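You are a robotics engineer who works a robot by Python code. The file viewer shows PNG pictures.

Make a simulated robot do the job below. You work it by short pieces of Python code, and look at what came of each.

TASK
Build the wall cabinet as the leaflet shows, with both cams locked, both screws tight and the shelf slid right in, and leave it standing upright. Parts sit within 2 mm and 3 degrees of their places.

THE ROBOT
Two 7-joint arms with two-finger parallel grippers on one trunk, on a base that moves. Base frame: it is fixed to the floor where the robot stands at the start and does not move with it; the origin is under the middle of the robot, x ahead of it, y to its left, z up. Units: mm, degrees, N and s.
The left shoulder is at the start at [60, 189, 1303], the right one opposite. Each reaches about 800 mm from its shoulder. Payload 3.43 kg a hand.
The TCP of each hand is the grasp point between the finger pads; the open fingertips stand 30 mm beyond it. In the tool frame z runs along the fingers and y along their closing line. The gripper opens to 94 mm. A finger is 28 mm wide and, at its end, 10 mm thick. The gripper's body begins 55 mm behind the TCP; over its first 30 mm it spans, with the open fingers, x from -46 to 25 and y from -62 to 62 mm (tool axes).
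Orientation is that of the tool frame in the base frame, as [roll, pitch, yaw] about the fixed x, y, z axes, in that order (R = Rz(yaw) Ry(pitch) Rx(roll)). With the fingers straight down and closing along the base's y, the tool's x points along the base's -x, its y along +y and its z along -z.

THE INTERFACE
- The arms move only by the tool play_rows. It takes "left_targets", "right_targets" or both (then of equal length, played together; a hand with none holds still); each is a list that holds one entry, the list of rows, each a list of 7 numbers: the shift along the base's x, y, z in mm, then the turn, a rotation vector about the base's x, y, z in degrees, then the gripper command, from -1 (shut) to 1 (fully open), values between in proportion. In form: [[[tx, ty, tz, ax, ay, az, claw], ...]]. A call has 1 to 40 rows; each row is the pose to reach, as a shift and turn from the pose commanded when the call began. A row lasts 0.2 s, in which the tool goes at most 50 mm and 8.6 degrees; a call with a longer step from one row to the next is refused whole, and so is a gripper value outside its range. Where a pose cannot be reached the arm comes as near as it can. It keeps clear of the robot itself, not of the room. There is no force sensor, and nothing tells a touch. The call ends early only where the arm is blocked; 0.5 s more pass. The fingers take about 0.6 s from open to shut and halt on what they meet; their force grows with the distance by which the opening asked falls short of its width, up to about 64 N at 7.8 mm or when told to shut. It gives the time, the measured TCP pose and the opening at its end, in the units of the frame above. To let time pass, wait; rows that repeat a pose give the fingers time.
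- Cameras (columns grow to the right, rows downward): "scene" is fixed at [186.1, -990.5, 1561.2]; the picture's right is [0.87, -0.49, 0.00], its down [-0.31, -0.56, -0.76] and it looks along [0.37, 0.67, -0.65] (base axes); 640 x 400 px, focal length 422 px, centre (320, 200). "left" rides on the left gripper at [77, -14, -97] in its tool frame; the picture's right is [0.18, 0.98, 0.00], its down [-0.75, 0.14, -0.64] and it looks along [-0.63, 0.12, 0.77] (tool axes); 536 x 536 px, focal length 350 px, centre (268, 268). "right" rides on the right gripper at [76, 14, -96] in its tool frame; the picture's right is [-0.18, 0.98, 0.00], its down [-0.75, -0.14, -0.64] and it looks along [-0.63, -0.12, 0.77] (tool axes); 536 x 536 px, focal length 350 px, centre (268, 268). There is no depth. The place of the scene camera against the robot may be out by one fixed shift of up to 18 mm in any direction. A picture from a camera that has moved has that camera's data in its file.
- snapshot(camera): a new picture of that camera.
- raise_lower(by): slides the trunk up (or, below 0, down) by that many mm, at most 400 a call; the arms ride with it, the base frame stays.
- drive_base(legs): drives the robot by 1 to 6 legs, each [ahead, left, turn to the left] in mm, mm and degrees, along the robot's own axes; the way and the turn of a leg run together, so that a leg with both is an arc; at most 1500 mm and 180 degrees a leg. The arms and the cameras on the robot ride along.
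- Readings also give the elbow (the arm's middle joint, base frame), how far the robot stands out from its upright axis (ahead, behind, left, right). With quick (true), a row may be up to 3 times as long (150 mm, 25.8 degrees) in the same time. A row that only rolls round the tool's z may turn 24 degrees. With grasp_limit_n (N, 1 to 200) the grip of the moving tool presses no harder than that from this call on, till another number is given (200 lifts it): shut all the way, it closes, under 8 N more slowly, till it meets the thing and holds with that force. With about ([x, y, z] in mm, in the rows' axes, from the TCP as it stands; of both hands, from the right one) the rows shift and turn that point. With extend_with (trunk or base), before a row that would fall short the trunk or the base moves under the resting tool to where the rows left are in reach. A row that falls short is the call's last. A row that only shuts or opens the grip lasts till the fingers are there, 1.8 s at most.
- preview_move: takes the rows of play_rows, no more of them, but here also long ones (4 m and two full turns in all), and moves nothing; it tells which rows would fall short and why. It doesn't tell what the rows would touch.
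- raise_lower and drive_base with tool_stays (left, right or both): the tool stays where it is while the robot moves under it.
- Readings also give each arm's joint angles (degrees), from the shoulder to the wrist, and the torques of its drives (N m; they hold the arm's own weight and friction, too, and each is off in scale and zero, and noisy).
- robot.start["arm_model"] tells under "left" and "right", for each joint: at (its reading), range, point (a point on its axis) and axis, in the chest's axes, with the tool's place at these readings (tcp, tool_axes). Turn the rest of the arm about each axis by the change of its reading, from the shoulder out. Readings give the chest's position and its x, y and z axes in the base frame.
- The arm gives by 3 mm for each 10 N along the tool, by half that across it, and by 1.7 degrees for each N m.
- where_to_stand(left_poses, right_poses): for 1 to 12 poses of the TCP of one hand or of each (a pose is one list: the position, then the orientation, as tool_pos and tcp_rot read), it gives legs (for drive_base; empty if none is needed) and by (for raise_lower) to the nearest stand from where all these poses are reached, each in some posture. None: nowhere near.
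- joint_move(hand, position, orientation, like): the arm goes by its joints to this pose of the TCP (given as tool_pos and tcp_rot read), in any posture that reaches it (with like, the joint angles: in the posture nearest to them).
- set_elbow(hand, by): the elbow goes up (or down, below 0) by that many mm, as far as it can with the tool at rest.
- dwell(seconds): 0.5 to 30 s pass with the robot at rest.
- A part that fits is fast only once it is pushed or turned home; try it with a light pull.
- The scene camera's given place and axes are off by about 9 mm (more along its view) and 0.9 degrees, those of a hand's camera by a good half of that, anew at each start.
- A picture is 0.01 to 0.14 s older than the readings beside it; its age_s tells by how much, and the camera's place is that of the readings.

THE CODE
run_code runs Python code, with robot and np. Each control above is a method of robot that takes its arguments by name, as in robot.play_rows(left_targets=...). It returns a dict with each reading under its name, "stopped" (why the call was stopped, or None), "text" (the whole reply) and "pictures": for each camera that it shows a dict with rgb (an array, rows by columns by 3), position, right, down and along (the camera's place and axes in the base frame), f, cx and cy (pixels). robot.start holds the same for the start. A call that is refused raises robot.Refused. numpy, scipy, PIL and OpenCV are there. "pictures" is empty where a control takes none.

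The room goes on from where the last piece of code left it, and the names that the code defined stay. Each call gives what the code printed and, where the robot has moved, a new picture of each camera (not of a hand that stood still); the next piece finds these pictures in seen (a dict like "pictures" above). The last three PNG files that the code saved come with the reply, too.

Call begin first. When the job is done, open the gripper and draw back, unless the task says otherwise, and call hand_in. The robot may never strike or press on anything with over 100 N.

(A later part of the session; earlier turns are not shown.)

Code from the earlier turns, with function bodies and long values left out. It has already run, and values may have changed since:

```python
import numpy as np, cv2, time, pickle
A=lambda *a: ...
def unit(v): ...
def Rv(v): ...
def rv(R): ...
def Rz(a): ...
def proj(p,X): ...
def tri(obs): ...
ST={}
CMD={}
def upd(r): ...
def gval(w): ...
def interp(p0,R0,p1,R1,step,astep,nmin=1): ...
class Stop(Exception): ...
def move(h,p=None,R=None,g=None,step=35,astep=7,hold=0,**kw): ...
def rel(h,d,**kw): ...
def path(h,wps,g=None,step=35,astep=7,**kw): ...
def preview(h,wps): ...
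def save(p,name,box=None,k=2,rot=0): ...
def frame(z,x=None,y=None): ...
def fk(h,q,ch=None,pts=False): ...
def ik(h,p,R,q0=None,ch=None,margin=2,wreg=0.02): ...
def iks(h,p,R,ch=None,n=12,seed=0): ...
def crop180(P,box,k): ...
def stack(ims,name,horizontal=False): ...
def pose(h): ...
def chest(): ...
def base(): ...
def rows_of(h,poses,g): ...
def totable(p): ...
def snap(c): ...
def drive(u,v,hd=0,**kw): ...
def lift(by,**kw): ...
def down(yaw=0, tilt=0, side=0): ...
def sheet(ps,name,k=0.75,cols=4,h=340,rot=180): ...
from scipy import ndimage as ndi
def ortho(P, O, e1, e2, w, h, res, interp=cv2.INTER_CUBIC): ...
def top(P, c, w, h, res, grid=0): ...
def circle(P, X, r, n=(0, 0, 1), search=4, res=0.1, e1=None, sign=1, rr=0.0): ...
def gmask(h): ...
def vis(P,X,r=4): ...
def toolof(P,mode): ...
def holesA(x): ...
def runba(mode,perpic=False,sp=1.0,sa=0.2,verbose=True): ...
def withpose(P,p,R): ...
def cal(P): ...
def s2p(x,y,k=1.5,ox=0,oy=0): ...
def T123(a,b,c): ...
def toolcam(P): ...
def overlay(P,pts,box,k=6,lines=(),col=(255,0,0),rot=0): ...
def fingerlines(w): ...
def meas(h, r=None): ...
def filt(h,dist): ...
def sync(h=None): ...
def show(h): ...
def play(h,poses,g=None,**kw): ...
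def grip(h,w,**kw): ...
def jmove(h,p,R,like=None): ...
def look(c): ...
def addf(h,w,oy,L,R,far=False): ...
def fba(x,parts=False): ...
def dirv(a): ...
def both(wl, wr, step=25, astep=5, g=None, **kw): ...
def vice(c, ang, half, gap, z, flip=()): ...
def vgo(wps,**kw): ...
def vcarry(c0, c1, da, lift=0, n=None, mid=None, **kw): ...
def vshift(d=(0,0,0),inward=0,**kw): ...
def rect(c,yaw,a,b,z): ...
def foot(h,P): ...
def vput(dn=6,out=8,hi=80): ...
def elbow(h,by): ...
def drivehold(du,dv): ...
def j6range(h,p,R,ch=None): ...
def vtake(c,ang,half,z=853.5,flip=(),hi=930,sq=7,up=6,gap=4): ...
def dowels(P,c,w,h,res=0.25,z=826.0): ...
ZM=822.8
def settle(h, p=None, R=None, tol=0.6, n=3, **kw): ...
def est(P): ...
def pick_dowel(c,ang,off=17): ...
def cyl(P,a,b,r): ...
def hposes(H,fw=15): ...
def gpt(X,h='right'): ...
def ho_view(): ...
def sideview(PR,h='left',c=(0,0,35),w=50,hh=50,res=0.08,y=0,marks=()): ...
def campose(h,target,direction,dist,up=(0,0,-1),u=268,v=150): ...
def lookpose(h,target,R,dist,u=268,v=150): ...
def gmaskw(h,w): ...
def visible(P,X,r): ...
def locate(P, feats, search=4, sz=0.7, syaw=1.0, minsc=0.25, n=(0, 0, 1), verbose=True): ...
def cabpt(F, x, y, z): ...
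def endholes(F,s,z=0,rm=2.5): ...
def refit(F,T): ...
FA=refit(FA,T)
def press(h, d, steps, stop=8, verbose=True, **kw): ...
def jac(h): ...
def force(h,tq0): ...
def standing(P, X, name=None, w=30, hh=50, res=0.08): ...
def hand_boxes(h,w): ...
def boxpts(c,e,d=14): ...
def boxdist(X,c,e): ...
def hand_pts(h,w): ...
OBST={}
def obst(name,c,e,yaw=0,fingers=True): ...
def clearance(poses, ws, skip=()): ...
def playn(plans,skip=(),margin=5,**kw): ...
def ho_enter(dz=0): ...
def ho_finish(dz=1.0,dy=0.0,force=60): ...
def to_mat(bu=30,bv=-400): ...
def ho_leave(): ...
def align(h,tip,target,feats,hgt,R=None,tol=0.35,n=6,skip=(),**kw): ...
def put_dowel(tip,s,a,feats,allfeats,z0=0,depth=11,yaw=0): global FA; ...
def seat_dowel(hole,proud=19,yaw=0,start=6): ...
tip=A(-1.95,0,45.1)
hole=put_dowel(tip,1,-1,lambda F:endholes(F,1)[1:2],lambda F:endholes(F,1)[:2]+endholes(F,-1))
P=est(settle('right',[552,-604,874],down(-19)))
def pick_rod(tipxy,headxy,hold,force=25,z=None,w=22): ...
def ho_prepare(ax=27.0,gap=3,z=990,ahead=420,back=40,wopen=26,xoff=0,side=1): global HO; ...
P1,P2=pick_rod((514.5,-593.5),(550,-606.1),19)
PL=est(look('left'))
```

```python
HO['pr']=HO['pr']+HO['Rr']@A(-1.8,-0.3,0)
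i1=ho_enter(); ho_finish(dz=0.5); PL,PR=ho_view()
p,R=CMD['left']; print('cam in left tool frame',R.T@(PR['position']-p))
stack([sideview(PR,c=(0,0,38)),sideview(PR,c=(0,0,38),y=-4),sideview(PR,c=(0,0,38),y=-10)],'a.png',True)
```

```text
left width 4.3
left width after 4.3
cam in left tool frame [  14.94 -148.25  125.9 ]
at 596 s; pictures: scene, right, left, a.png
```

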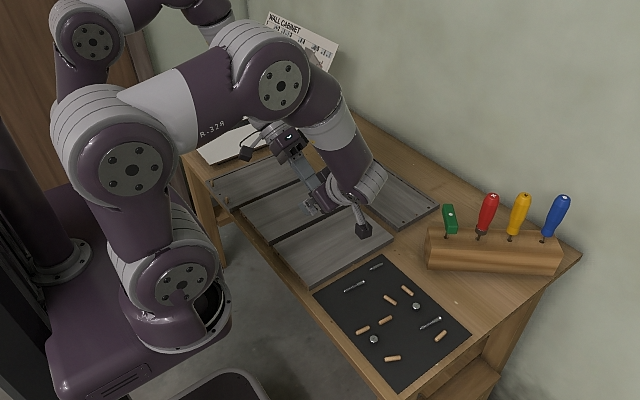

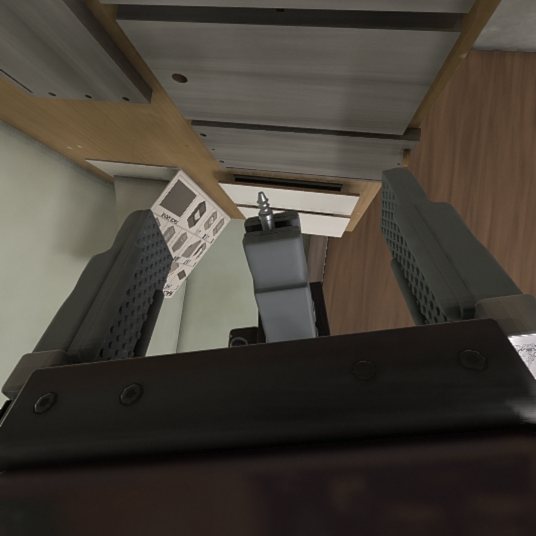

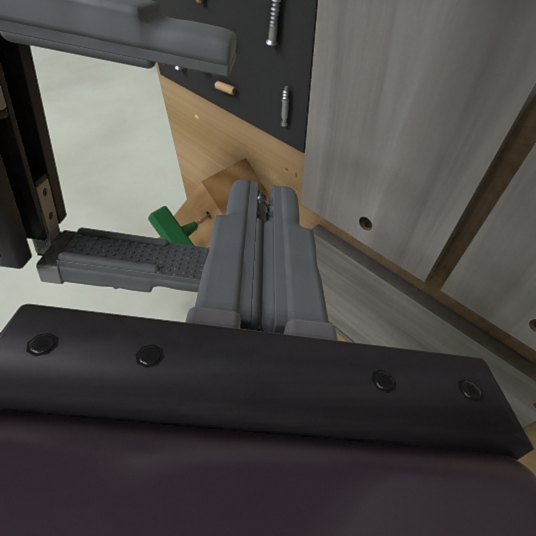

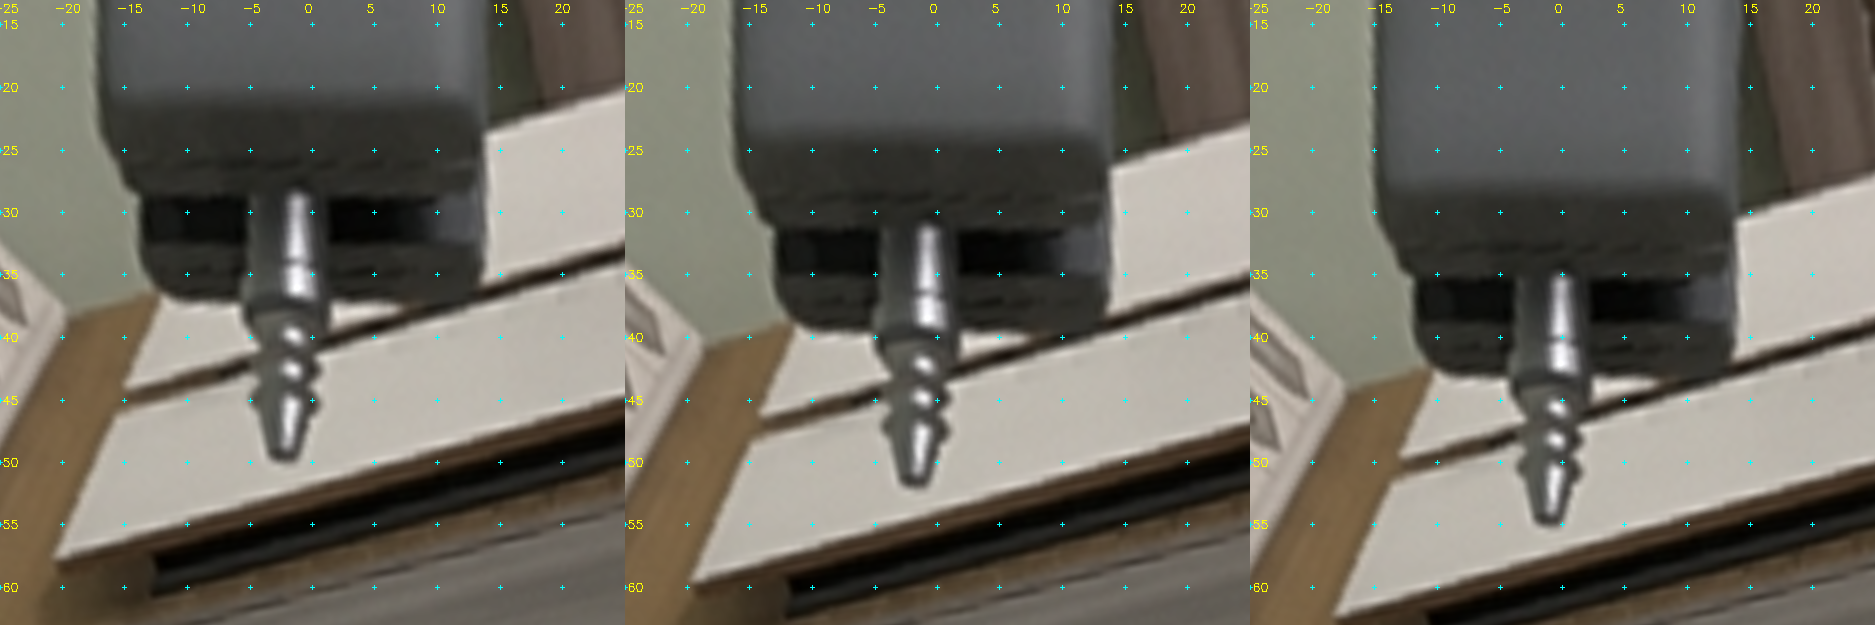

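```python
def ho_leave():
    move('left',CMD['left'][0]+A(0,70,20),quiet=True,skip=['fingers'])
    b=base(); move('left',[b[0]+390,b[1]+240,max(980,CMD['left'][0][2]-40)],down(0),quiet=True)
    move('right',CMD['right'][0]+A(0,-50,0),down(-20*HO.get('side',1),0),quiet=True)
ho_leave(); drive(-10,-300,0)
tip=A(-2.25,0,49.2); axis=unit([-0.02,0,1])
def upright(R,axis,d=(0,0,-1)):
    a=R@axis; d=unit(d); c=np.cross(a,d); s=np.linalg.norm(c)
    return R if s<1e-9 else Rv(c/s*np.degrees(np.arctan2(s,a@d)))@R
R=upright(down(0),axis); hole=cabpt(FA,0,127,0)
move('left',hole+A(0,0,110),R,quiet=True)
P=est(settle('left',hole+A(18,0,6)-R@tip,R,step=12)); T=locate(P,endholes(FA,1)[1:2],sz=0.01); FA=refit(FA,T); hole=cabpt(FA,0,127,0); Pref=P
def track(Pref,P,c,w,h,masks=(),res=0.2,search=4,n=(0,0,1),e1=(0,-1,0),e2=(-1,0,0)):
    # shift (in P's world) of the surface pattern seen in Pref
    out=[]
    for Q in (Pref,P):
        g=ortho(Q,c,e1,e2,w,h,res).astype(np.float32); g=np.log(g[...,2]+10)
        M=dict(Q); M['rgb']=(1-gmaskw(Q['cam'],Q['w'][Q['cam']])).astype(np.uint8)*255
        m=ortho(M,c,e1,e2,w,h,res,cv2.INTER_NEAREST)>0
        for a,b,r in masks:
            for k in np.linspace(0,1,8):
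                X=A(a)+(A(b)-A(a))*k; o=Q['position']; d=X-o; nn_=np.cross(e1,e2); Y=o+d*((A(c)-o)@nn_)/(d@nn_)-A(c)
                yy,xx=np.mgrid[:m.shape[0],:m.shape[1]]; m&=np.hypot((xx-(m.shape[1]-1)/2)*res-Y@A(e1),(yy-(m.shape[0]-1)/2)*res-Y@A(e2))>r
        mf=m.astype(np.float32); hp=ndi.gaussian_filter(g*mf,0.35/res)/(ndi.gaussian_filter(mf,0.35/res)+1e-6)-ndi.gaussian_filter(g*mf,1.5/res)/(ndi.gaussian_filter(mf,1.5/res)+1e-6)
        out.append((hp*ndi.binary_erosion(m,iterations=6)).astype(np.float32))
    k=int(search/res); cc=cv2.matchTemplate(out[1],out[0][k:-k,k:-k],cv2.TM_CCORR_NORMED); i,j=np.unravel_index(cc.argmax(),cc.shape)
    sub=lambda a,b,c_:0.5*(a-c_)/(a-2*b+c_)
    di=sub(*cc[i-1:i+2,j]) if 0<i<2*k else 0; dj=sub(*cc[i,j-1:j+2]) if 0<j<2*k else 0
    return A(e1)*(j+dj-k)*res+A(e2)*(i+di-k)*res, float(cc.max())
def align2(h,tip,target,Pref,hgt,R,tr,tol=0.3,n=6):
    move(h,A(target)+A(0,0,hgt)-R@tip,R,quiet=True,step=10)
    for i in range(n):
        P=est(look(h)); d,sc=tr(Pref,P); p,Rm=P['est']
        e=A(target)+d+A(0,0,hgt)-(p+Rm@tip); print('  shift',d,'%.2f'%sc,'err',e)
        if np.linalg.norm(e[:2])<tol and abs(e[2])<1.0: break
        if i<n-1: rel(h,e*A(0.8,0.8,0.7),quiet=True,free=False)
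    return P,A(target)+d
def trA(s): 
    dm=[(cabpt(FA,a*45,s*127,0),cabpt(FA,a*45,s*127,19),6) for a in (-1,1)]
    return lambda Pr,P: track(Pr,P,cabpt(FA,5,s*108,0),166,58,dm)
P,hh=align2('left',tip,hole,Pref,2.0,R,trA(1))
ring=lambda X,r:[[A(X)+r*A(np.cos(k),np.sin(k),0) for k in np.linspace(0,2*np.pi,25)]]
stack([overlay(Pref,[],(220,120,300,200),8,ring(hole,2.5)),overlay(P,[],(220,150,300,230),8,ring(hh,2.5))],'a.png',True)
```

```text
base [  -7.56 -306.62   -0.7 ] None stands out [464.0, 255.0, 300.0, 268.0]
locate n=1 shift [ 0.21 -0.49 -0.  ] yaw 0.00 res px 0.00 sc [0.87]
  shift [-0.47 -0.95  0.  ] 0.89 err [ 1.16 -1.19 -1.5 ]
  shift [-0.11 -0.22  0.  ] 0.90 err [ 0.16  0.29 -0.52]
  shift [-0.3  -0.49  0.  ] 0.90 err [ 0.16 -0.45  0.37]
  shift [-0.18 -0.09  0.  ] 0.90 err [-0.2   0.14  0.04]
at 609 s; pictures: scene, right, left, a.png
```

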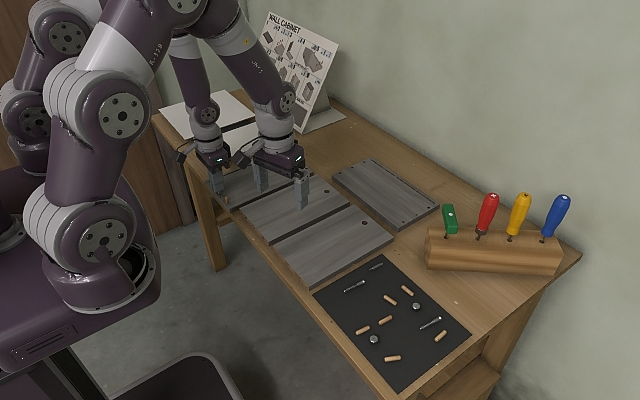

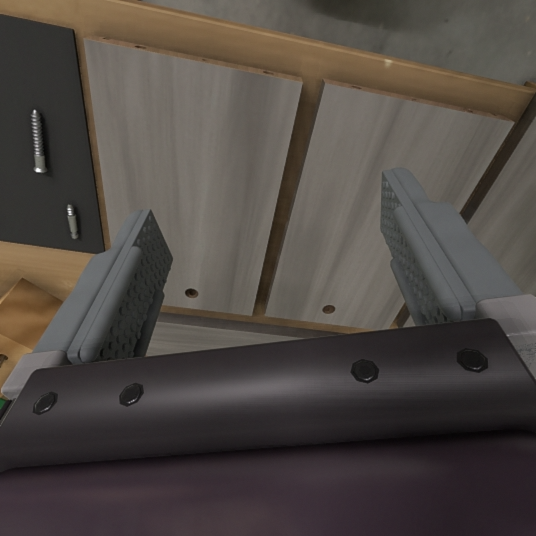

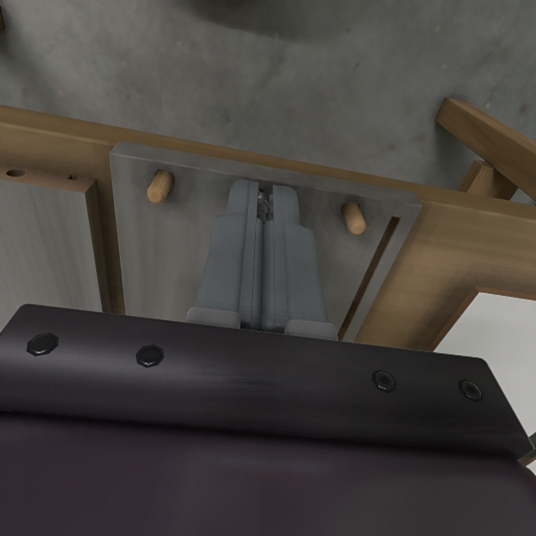

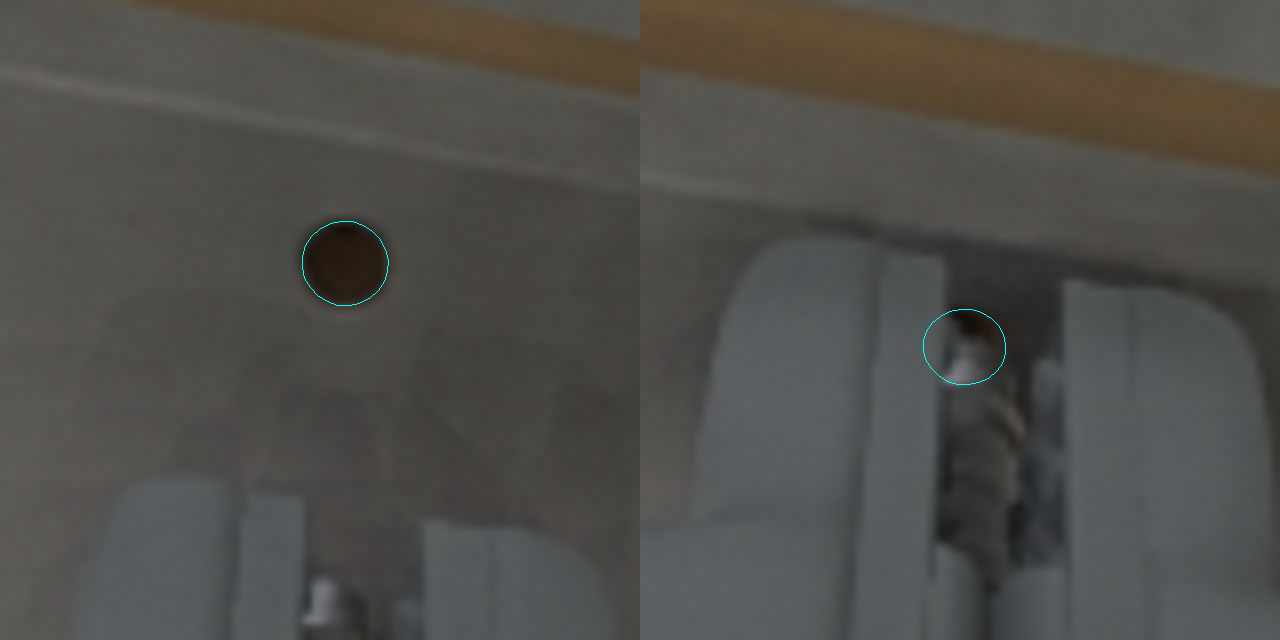

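```python
press('left',(0,0,-1),[2,4,6,8],stop=2.5)
def spin(h,c,ang,adv=0,d=(0,0,-1),astep=15,**kw):
    # turn by ang (right-handed about d) round the line through c, advancing adv along d
    d=unit(d); p,R=CMD[h]; n=int(np.ceil(abs(ang)/astep)); ps=[]
    for i in range(1,n+1):
        Q=Rv(d*ang*i/n); ps.append((A(c)+Q@(p-A(c))+d*adv*i/n,Q@R))
    kw.setdefault('free',False); kw.setdefault('quiet',True); kw.setdefault('tol',15)
    return play(h,ps,**kw)
def rep(h,tip,z0):
    P=look(h); p,R=P['est']; t=p+R@tip; c=CMD[h][0]+CMD[h][1]@tip
    print('  depth %.1f give'%(z0-t[2]),(t-c).round(1),'lag %.1f'%rv(R@CMD[h][1].T)[2],'t7',ST[h+'_joint torques'][6],'q7',ST[h+'_joint angles'][6],'w',ST[h+'_grip_width']); return P
cc=CMD['left'][0]+CMD['left'][1]@tip
rep('left',tip,835.8)
for k in range(2): spin('left',cc,-80,astep=8); rep('left',tip,835.8)
```

```text
cmd 2.0 real 0.9 give 1.1 lat [ 0.2 -0.3  0. ] F [ 0. -1. -2.]
  cmd 4.0 real 3.8 give 0.2 lat [0.1 0.4 0. ] F [-2. -2. -1.]
  cmd 6.0 real 4.1 give 1.9 lat [0.1 0.3 0. ] F [-1.  0. -9.]
  cmd 8.0 real 4.3 give 3.7 lat [0.2 0.3 0. ] F [ -0.  -1. -13.]
  depth 3.5 give [0.2 0.8 3.4] lag 0.1 t7 0.01 q7 2.4 w 4.3
  depth 3.3 give [-0.1  0.1  3.7] lag -0.1 t7 0.08 q7 56.4 w 4.3
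  depth 3.8 give [-1.   0.7  3.1] lag -0.5 t7 0.05 q7 96.7 w 4.3
at 616 s; pictures: scene, left
```

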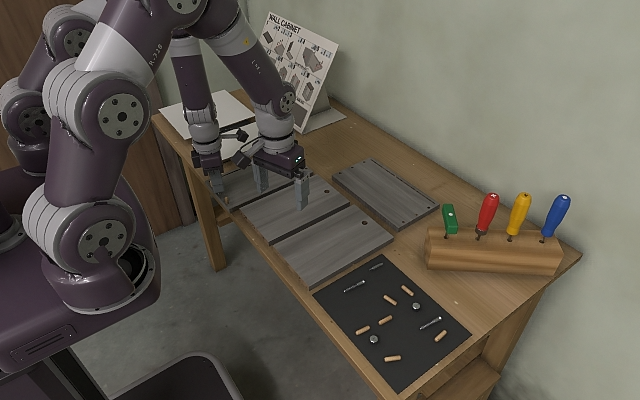

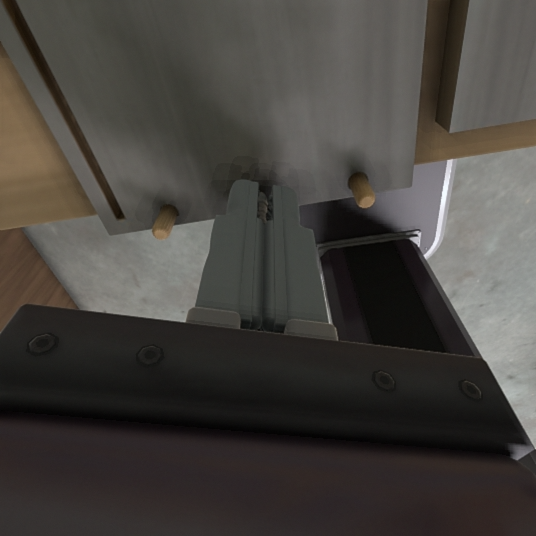

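```python
print(ST['left_joint angles'],chest()[0])
for k in range(4):
    spin('left',cc,80,adv=0.6,astep=8); rep('left',tip,835.8); print(ST['left_joint angles'])
```

```text
[-1.4, 45.1, 11.2, 122.5, 64.8, 0.5, 96.7] [  -6.95 -306.59 1183.4 ]
  depth 5.4 give [-0.6  0.1  2.2] lag 0.0 t7 -0.06 q7 57.1 w 4.3
[-1.3, 43.3, 14.8, 119.8, 24.9, 2.2, 57.1]
  depth 6.1 give [0.3 0.4 2. ] lag 0.3 t7 -0.06 q7 -1.4 w 4.3
[-1.4, 36.8, 27.0, 111.3, 3.7, 5.9, -1.4]
  depth 7.1 give [0.3 0.9 1.7] lag 0.1 t7 -0.03 q7 -61.5 w 4.3
[-2.0, 40.0, 21.5, 115.3, -15.8, 3.5, -61.5]
  depth 7.6 give [0.  0.3 1.8] lag -0.1 t7 -0.07 q7 -103.2 w 4.3
[-2.2, 42.2, 17.7, 118.3, -54.2, 1.0, -103.2]
at 625 s; pictures: scene, left
```

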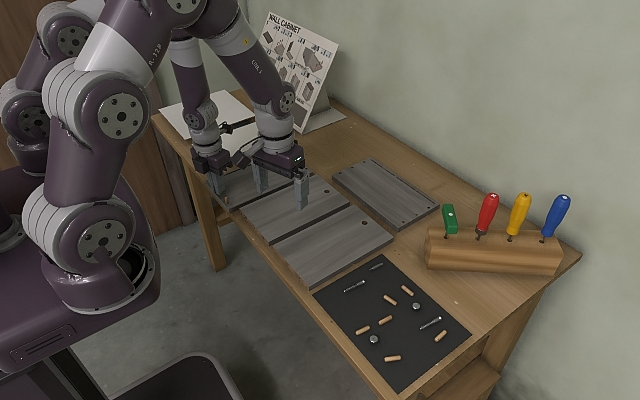

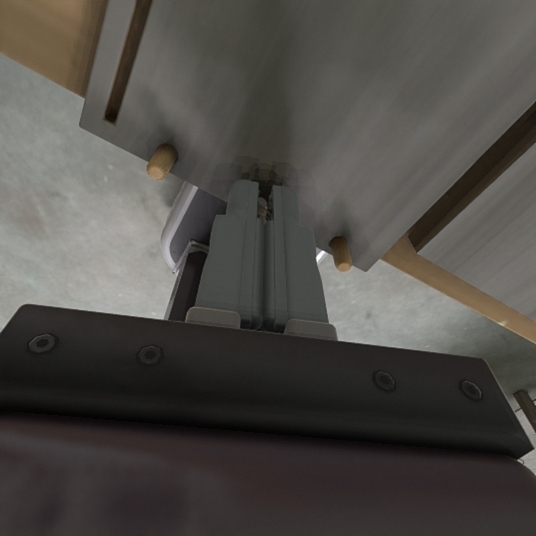

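```python
rel('left',[0,0,1.8],quiet=True,free=False); grip('left',20)
cc=CMD['left'][0]+CMD['left'][1]@tip
spin('left',cc,-160,astep=12); P=look('left'); i1=overlay(P,[],(220,150,300,230),8)
spin('left',cc,-160,astep=12)
grip('left',0,grasp_limit_n=200); rel('left',[0,0,-1.8],quiet=True,free=False); rep('left',tip,835.8)
cc=CMD['left'][0]+CMD['left'][1]@tip
for k in range(4):
    spin('left',cc,80,adv=0.6,astep=8); P=rep('left',tip,835.8)
    if k==1: i2=overlay(P,[],(220,150,300,230),8); print(trA(1)(Pref,P))
stack([i1,i2],'a.png',True)
```

```text
depth 7.9 give [1.1 0.8 1.5] lag 0.0 t7 0.01 q7 95.3 w 4.3
  depth 9.3 give [-0.6  0.4  0.6] lag 0.2 t7 0.0 q7 53.2 w 4.3
  depth 8.6 give [-0.6  1.7  1.9] lag 0.1 t7 0.01 q7 0.5 w 4.3
(array([ 1.26, -0.04,  0.  ]), 0.8679380416870117)
  depth 9.2 give [0.7 1.  2. ] lag 0.1 t7 -0.01 q7 -57.4 w 4.3
  depth 8.2 give [ 0.9 -0.3  3.6] lag -0.1 t7 -0.08 q7 -97.0 w 4.3
at 643 s; pictures: scene, a.png
```

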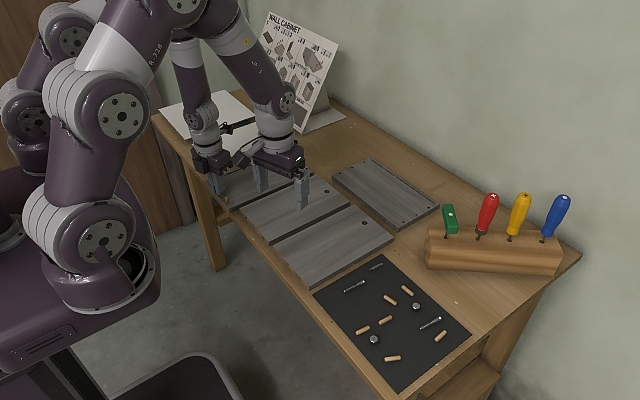

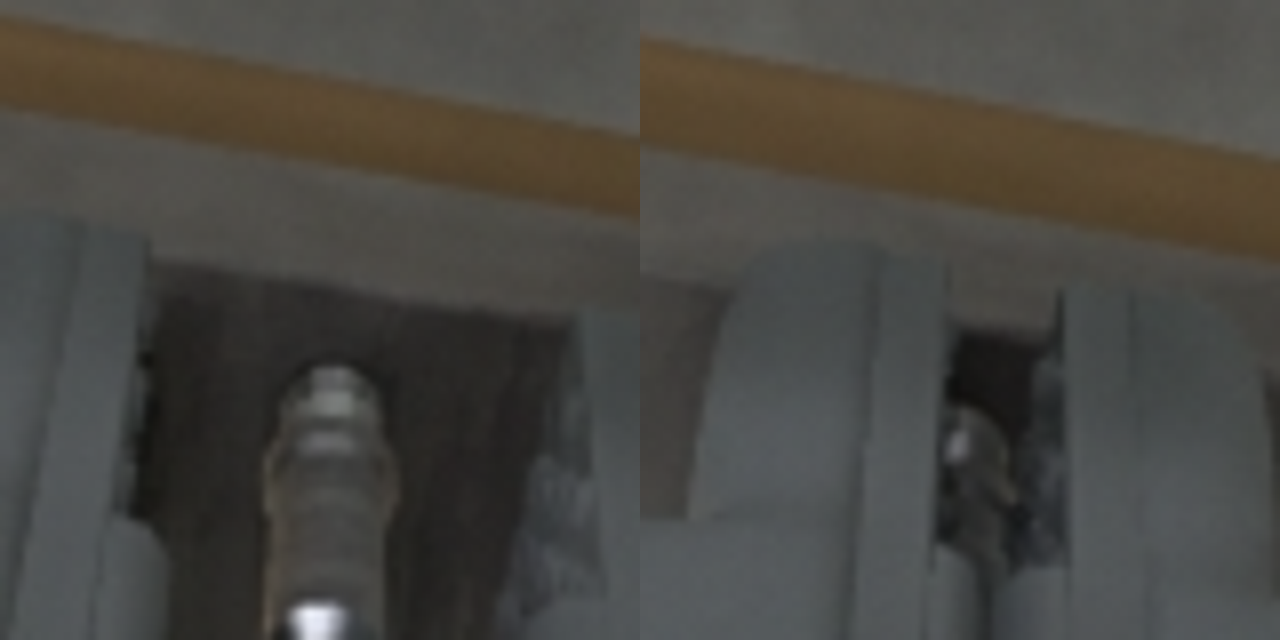

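```python
rel('left',[0,0,3],quiet=True,free=False); grip('left',22); rel('left',[0,0,40],quiet=True)
move('left',None,down(-80),quiet=True); move('left',[380,-60,960],down(0),quiet=True)
def inspect(h,X,yaw,tilt,dist,v=150):
    R=down(yaw,tilt); p=lookpose(h,X,R,dist,v=v); move(h,p+A(0,0,40)-dirv(yaw)*20,R,quiet=True); return est(settle(h,p,R,n=1))
grip('left',94)
P=inspect('left',hole+A(0,0,12),0,45,185); show('left')
stack([standing(P,hole,w=120,hh=45,res=0.08)],'a.png')
```

```text
PREVIEW left hand would fall short: row 4, 5, 6, 7 (row 4: joint 2 at its end (1 is at the shoulder); short by 18.0 mm and 7.0 degrees; the last pose is in reach with the trunk moved by 150.0 mm; with extend_with the robot looks for a place from which the rows are in reach)
Traceback (most recent call last):
  File "code72", line 7, in <module>
    P=inspect('left',hole+A(0,0,12),0,45,185); show('left')
  File "code72", line 5, in inspect
    R=down(yaw,tilt); p=lookpose(h,X,R,dist,v=v); move(h,p+A(0,0,40)-dirv(yaw)*20,R,quiet=True); return est(settle(h,p,R,n=1))
                                                  ~~~~^^^^^^^^^^^^^^^^^^^^^^^^^^^^^^^^^^^^^^^^^
Stop: preview
at 653 s; pictures: scene, left
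```

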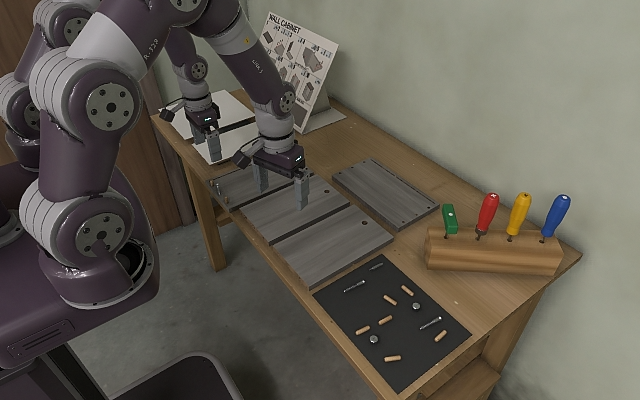

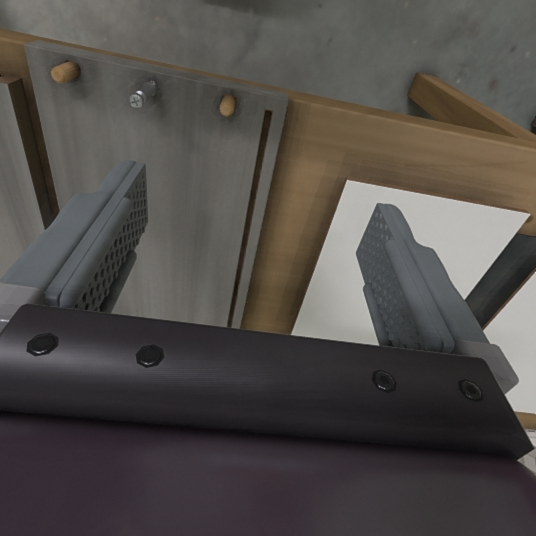

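```python
P=inspect('left',hole+A(0,0,12),-65,35,200); show('left')
stack([standing(P,hole,w=70,hh=45,res=0.06)],'a.png')
```

```text
left t=656.2 p [341.4 -91.3 919.9] rpy [-179.9   35.2  115.1] w 93.8 | m-c [-0.1  0.1 -0.4] [-0.1 -0.   0. ] q [  30   20   54  102   79   36 -172]
at 656 s; pictures: scene, left, a.png
```

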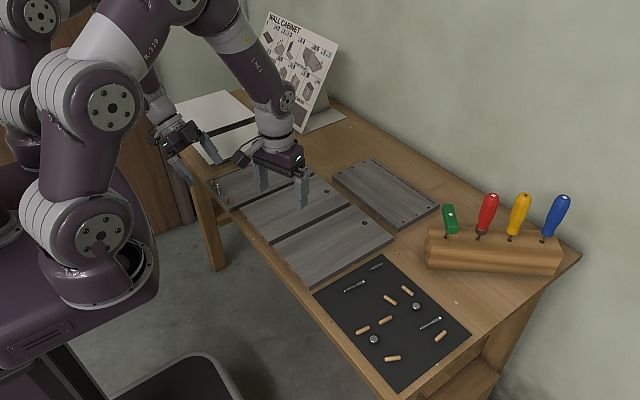

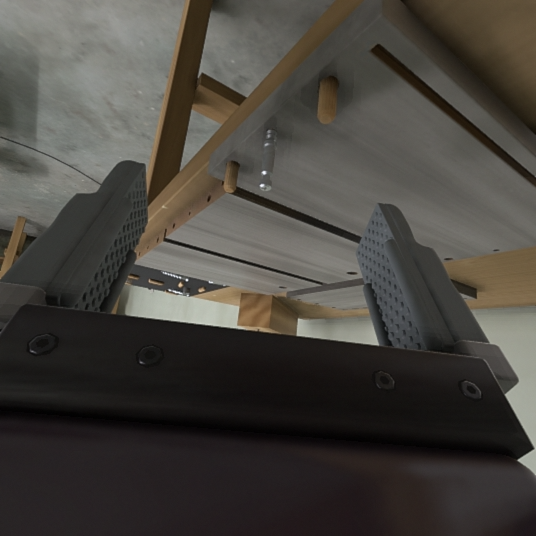

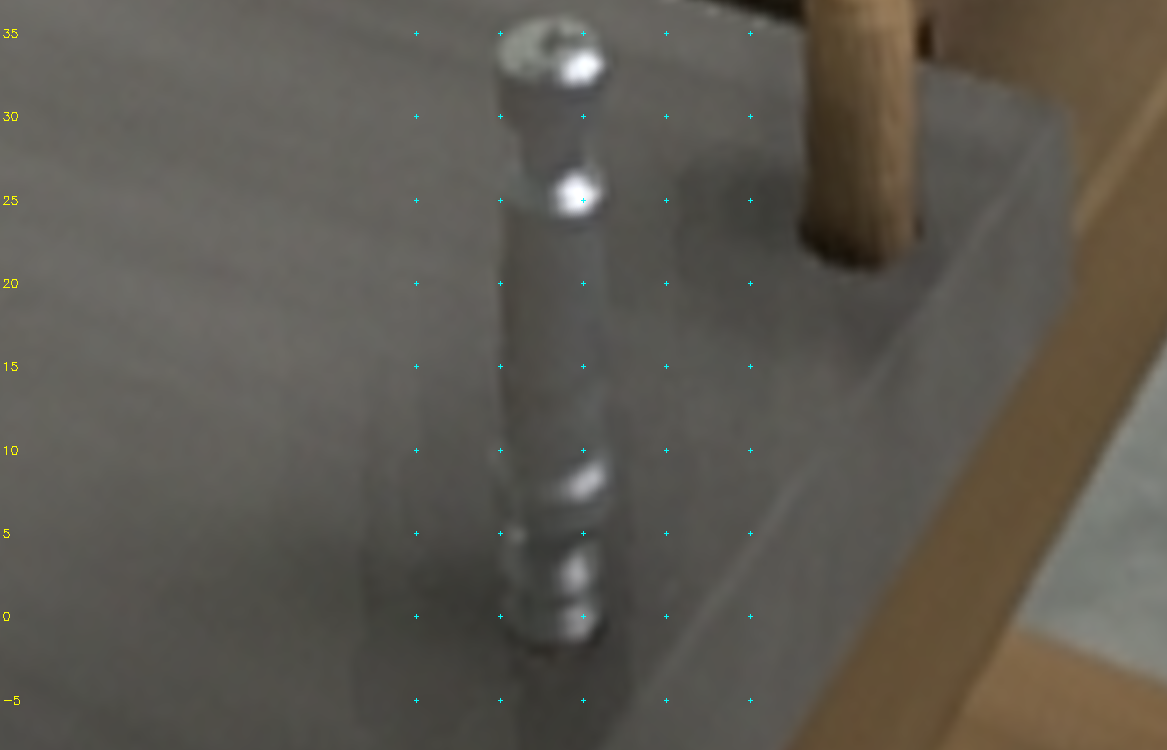

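```python
move('left',[380,-60,1000],down(-30),quiet=True); move('left',[400,-110,1010],down(0),quiet=True)
move('right',[420,-470,1010],down(0),quiet=True)
lift(110); drive(230,-430,0)
move('right',[740,-640,1100],down(-90),quiet=True)
move('right',[770,-690,1085],down(-100),quiet=True); T1=est(settle('right',n=1)); show('right')
move('right',[700,-740,1085],down(10),quiet=True); T2=est(settle('right',n=1)); show('right')
sheet([T1,T2],'a.png',k=1.7,cols=2)
```

```text
chest [  -6.8  -306.21 1304.2 ] None
base [ 221.27 -430.65    0.  ] None stands out [477.0, 259.0, 264.0, 259.0]
right t=670.4 p [ 769.6 -690.9 1085.1] rpy [-179.9   -0.1   80.3] w 93.9 | m-c [ 0.3 -0.2  0.1] [ 0. -0.  0.] q [ 8 51  9 76  0 45 91]
right t=674.2 p [ 699.6 -740.2 1085.6] rpy [ 179.8    0.2 -170.2] w 93.9 | m-c [0.3 0.1 0. ] [ 0.1  0.  -0.1] q [ 16  39  16  89   0  36 -26]
at 674 s; pictures: scene, right, left, a.png
```

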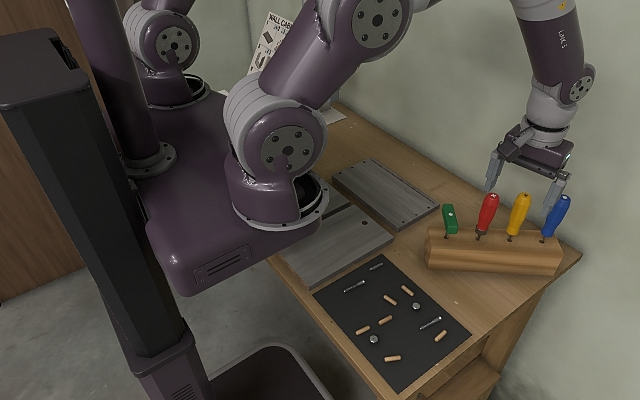

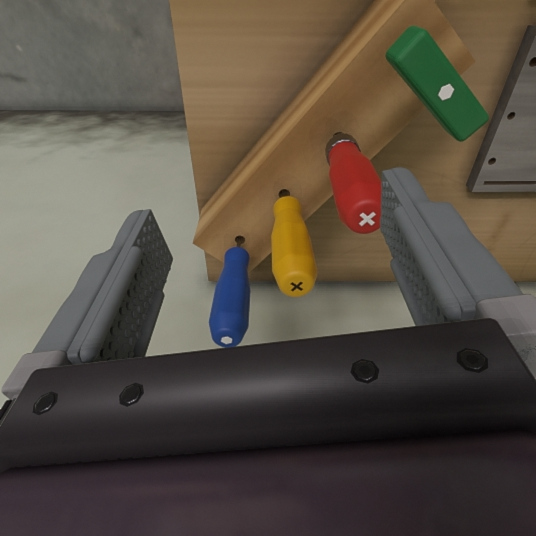

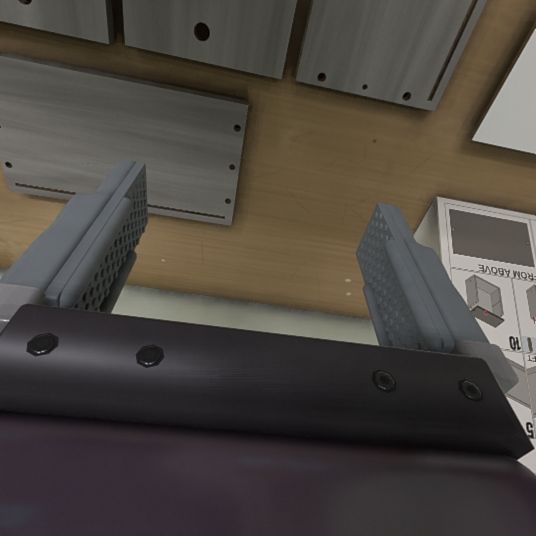

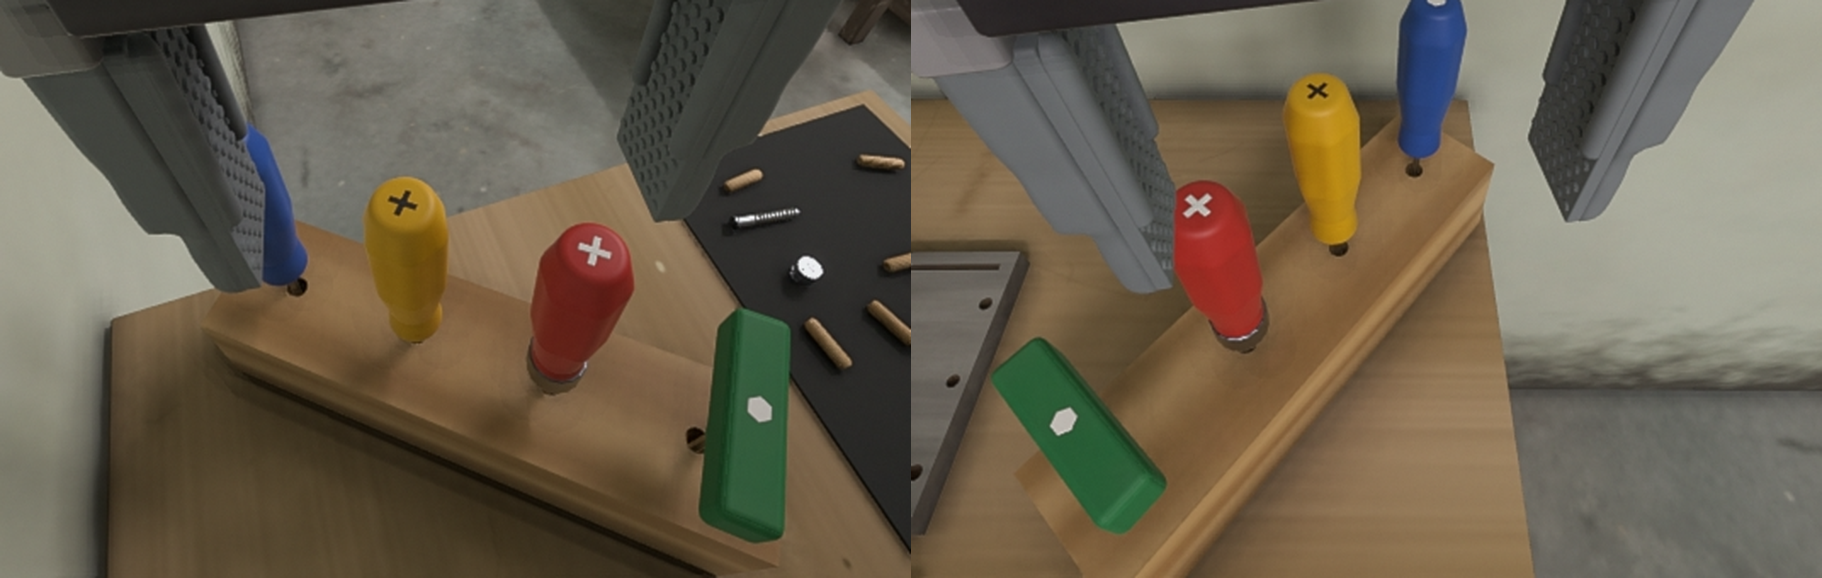

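```python
def two(a,b): return tri([(T1,*s2p(*a,k=1.7)),(T2,*s2p(*b,k=1.7,ox=911))])
print('red top',two((594,251),(1197,205)),'\nyellow top',two((402,203),(1317,91)),'\ngreen top',two((760,409),(1063,421)),'\nblue hole',two((297,286),(1414,169)))
rt=two((594,251),(1197,205))[0]
stack([standing(T2,A(725.5,-680,892),w=60,hh=150,res=0.15),standing(T1,A(725.5,-680,892),w=60,hh=150,res=0.15),top(T1,rt,50,50,0.08,10)],'a.png',True)
print(T1['position'],T2['position'])
```

```text
red top (array([ 725.3 , -683.16, 1014.74]), [[-0.3, -0.2], [-0.3, 0.2]]) 
yellow top (array([ 777.44, -720.87, 1014.6 ]), [[-0.1, -0.1], [-0.1, 0.1]]) 
green top (array([ 673.31, -631.21,  954.19]), [[-0.7, -0.3], [-0.7, 0.3]]) 
blue hole (array([ 829.54, -769.09,  888.58]), [[-0.1, -0.1], [-0.1, 0.1]])
[ 797.25 -614.37 1185.19] [ 617.54 -740.27 1185.6 ]
at 674 s; pictures: a.png
```

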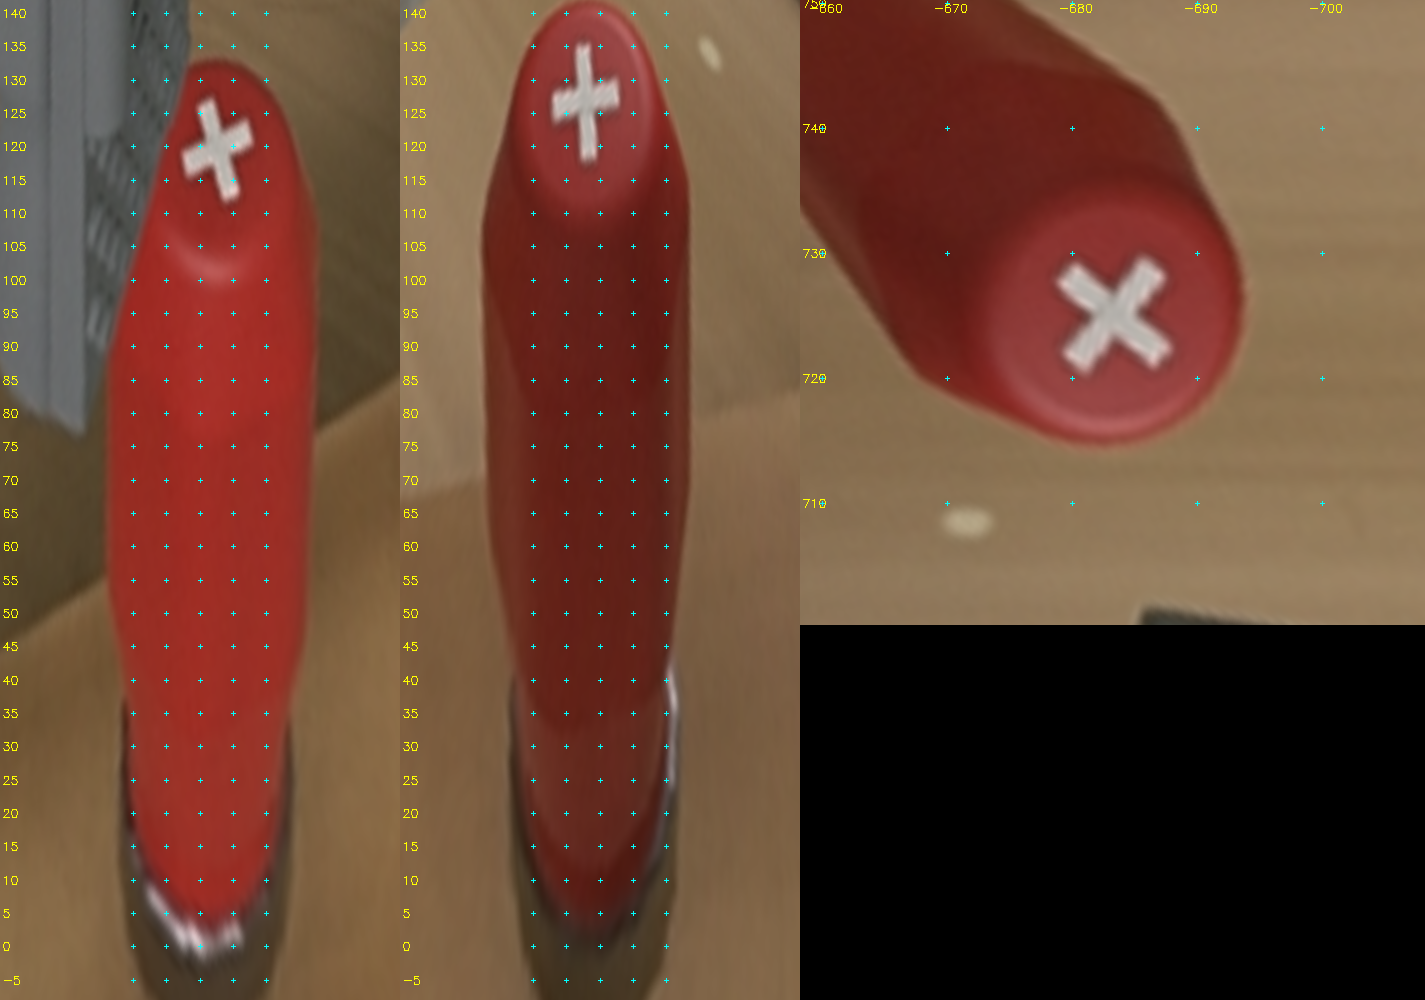

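```python
ax=unit(A(725.2,-679.6,889)-A(725.3,-683.2,1014.7)); Rred=upright(down(-39),A(0,0,1),ax); pred=A(725.3,-683.2,1014.7)+ax*34
grip('right',56)
move('right',pred-ax*90,Rred,quiet=True); P0=est(settle('right',pred-ax*75,Rred))
SK=['f:red','red']
move('right',pred-ax*10,quiet=True,step=15,skip=SK); settle('right',pred,Rred,skip=SK); P1=est(look('right'))
print(grip('right',0,grasp_limit_n=200,skip=SK)); P2=est(look('right')); show('right')
stack([overlay(P,[A(725.3,-683.2,1014.7),A(725.2,-679.6,889)],(160,100,380,340),3) for P in (P0,P1,P2)],'a.png',True)
```

```text
28.0
right t=682.2 p [ 725.1 -682.3  981.3] rpy [178.8  -1.1 141. ] w 28.0 | m-c [0.2 0.4 0.3] [0.  0.1 0. ] q [ 8 54 18 79  3 28 27]
at 682 s; pictures: scene, right, a.png
```

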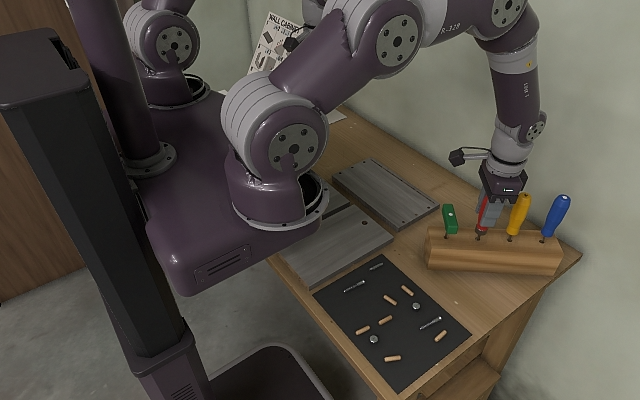

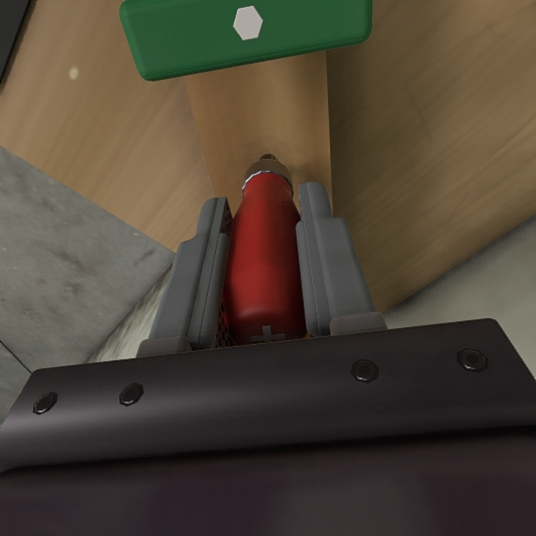

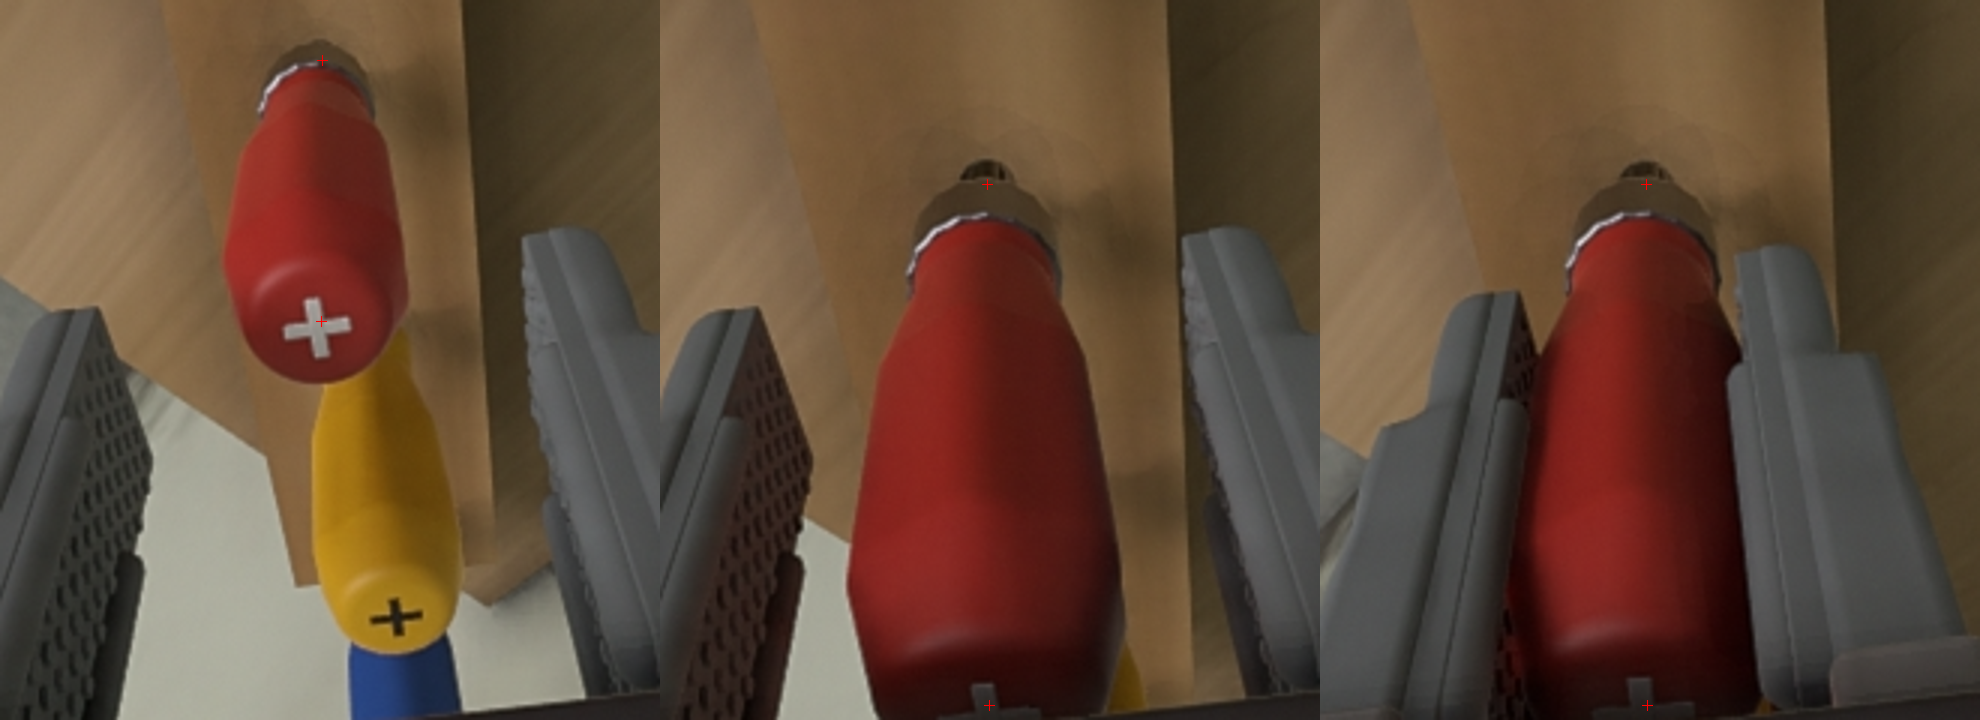

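```python
RED_HOME=(CMD['right'][0].copy(),CMD['right'][1].copy()); red_box=OBST.pop('red')
move('right',A(725.2,-679.8,982),down(-39),quiet=True,free=False,step=2)
rel('right',[0,0,40],step=8,quiet=True,free=False); show('right'); Pa=est(look('right'))
rel('right',[0,0,60],step=15); Pb=est(look('right'))
stack([overlay(P,[],(220,80,320,200),6) for P in (Pa,Pb)],'a.png',True)
```

```text
right t=684.3 p [ 725.6 -679.3 1023.2] rpy [179.6  -0.7 141.1] w 28.0 | m-c [0.4 0.5 1.2] [0.8 0.3 0.1] q [ 8 49 18 82  1 32 30]
right t=685.5 p [ 725.6 -679.5 1082.8] rpy [179.7  -0.2 141. ] w 28.0 | m-c [0.4 0.3 0.8] [ 0.4 -0.  -0. ] q [ 7 41 16 85  1 38 31]
at 685 s; pictures: scene, right, a.png
```

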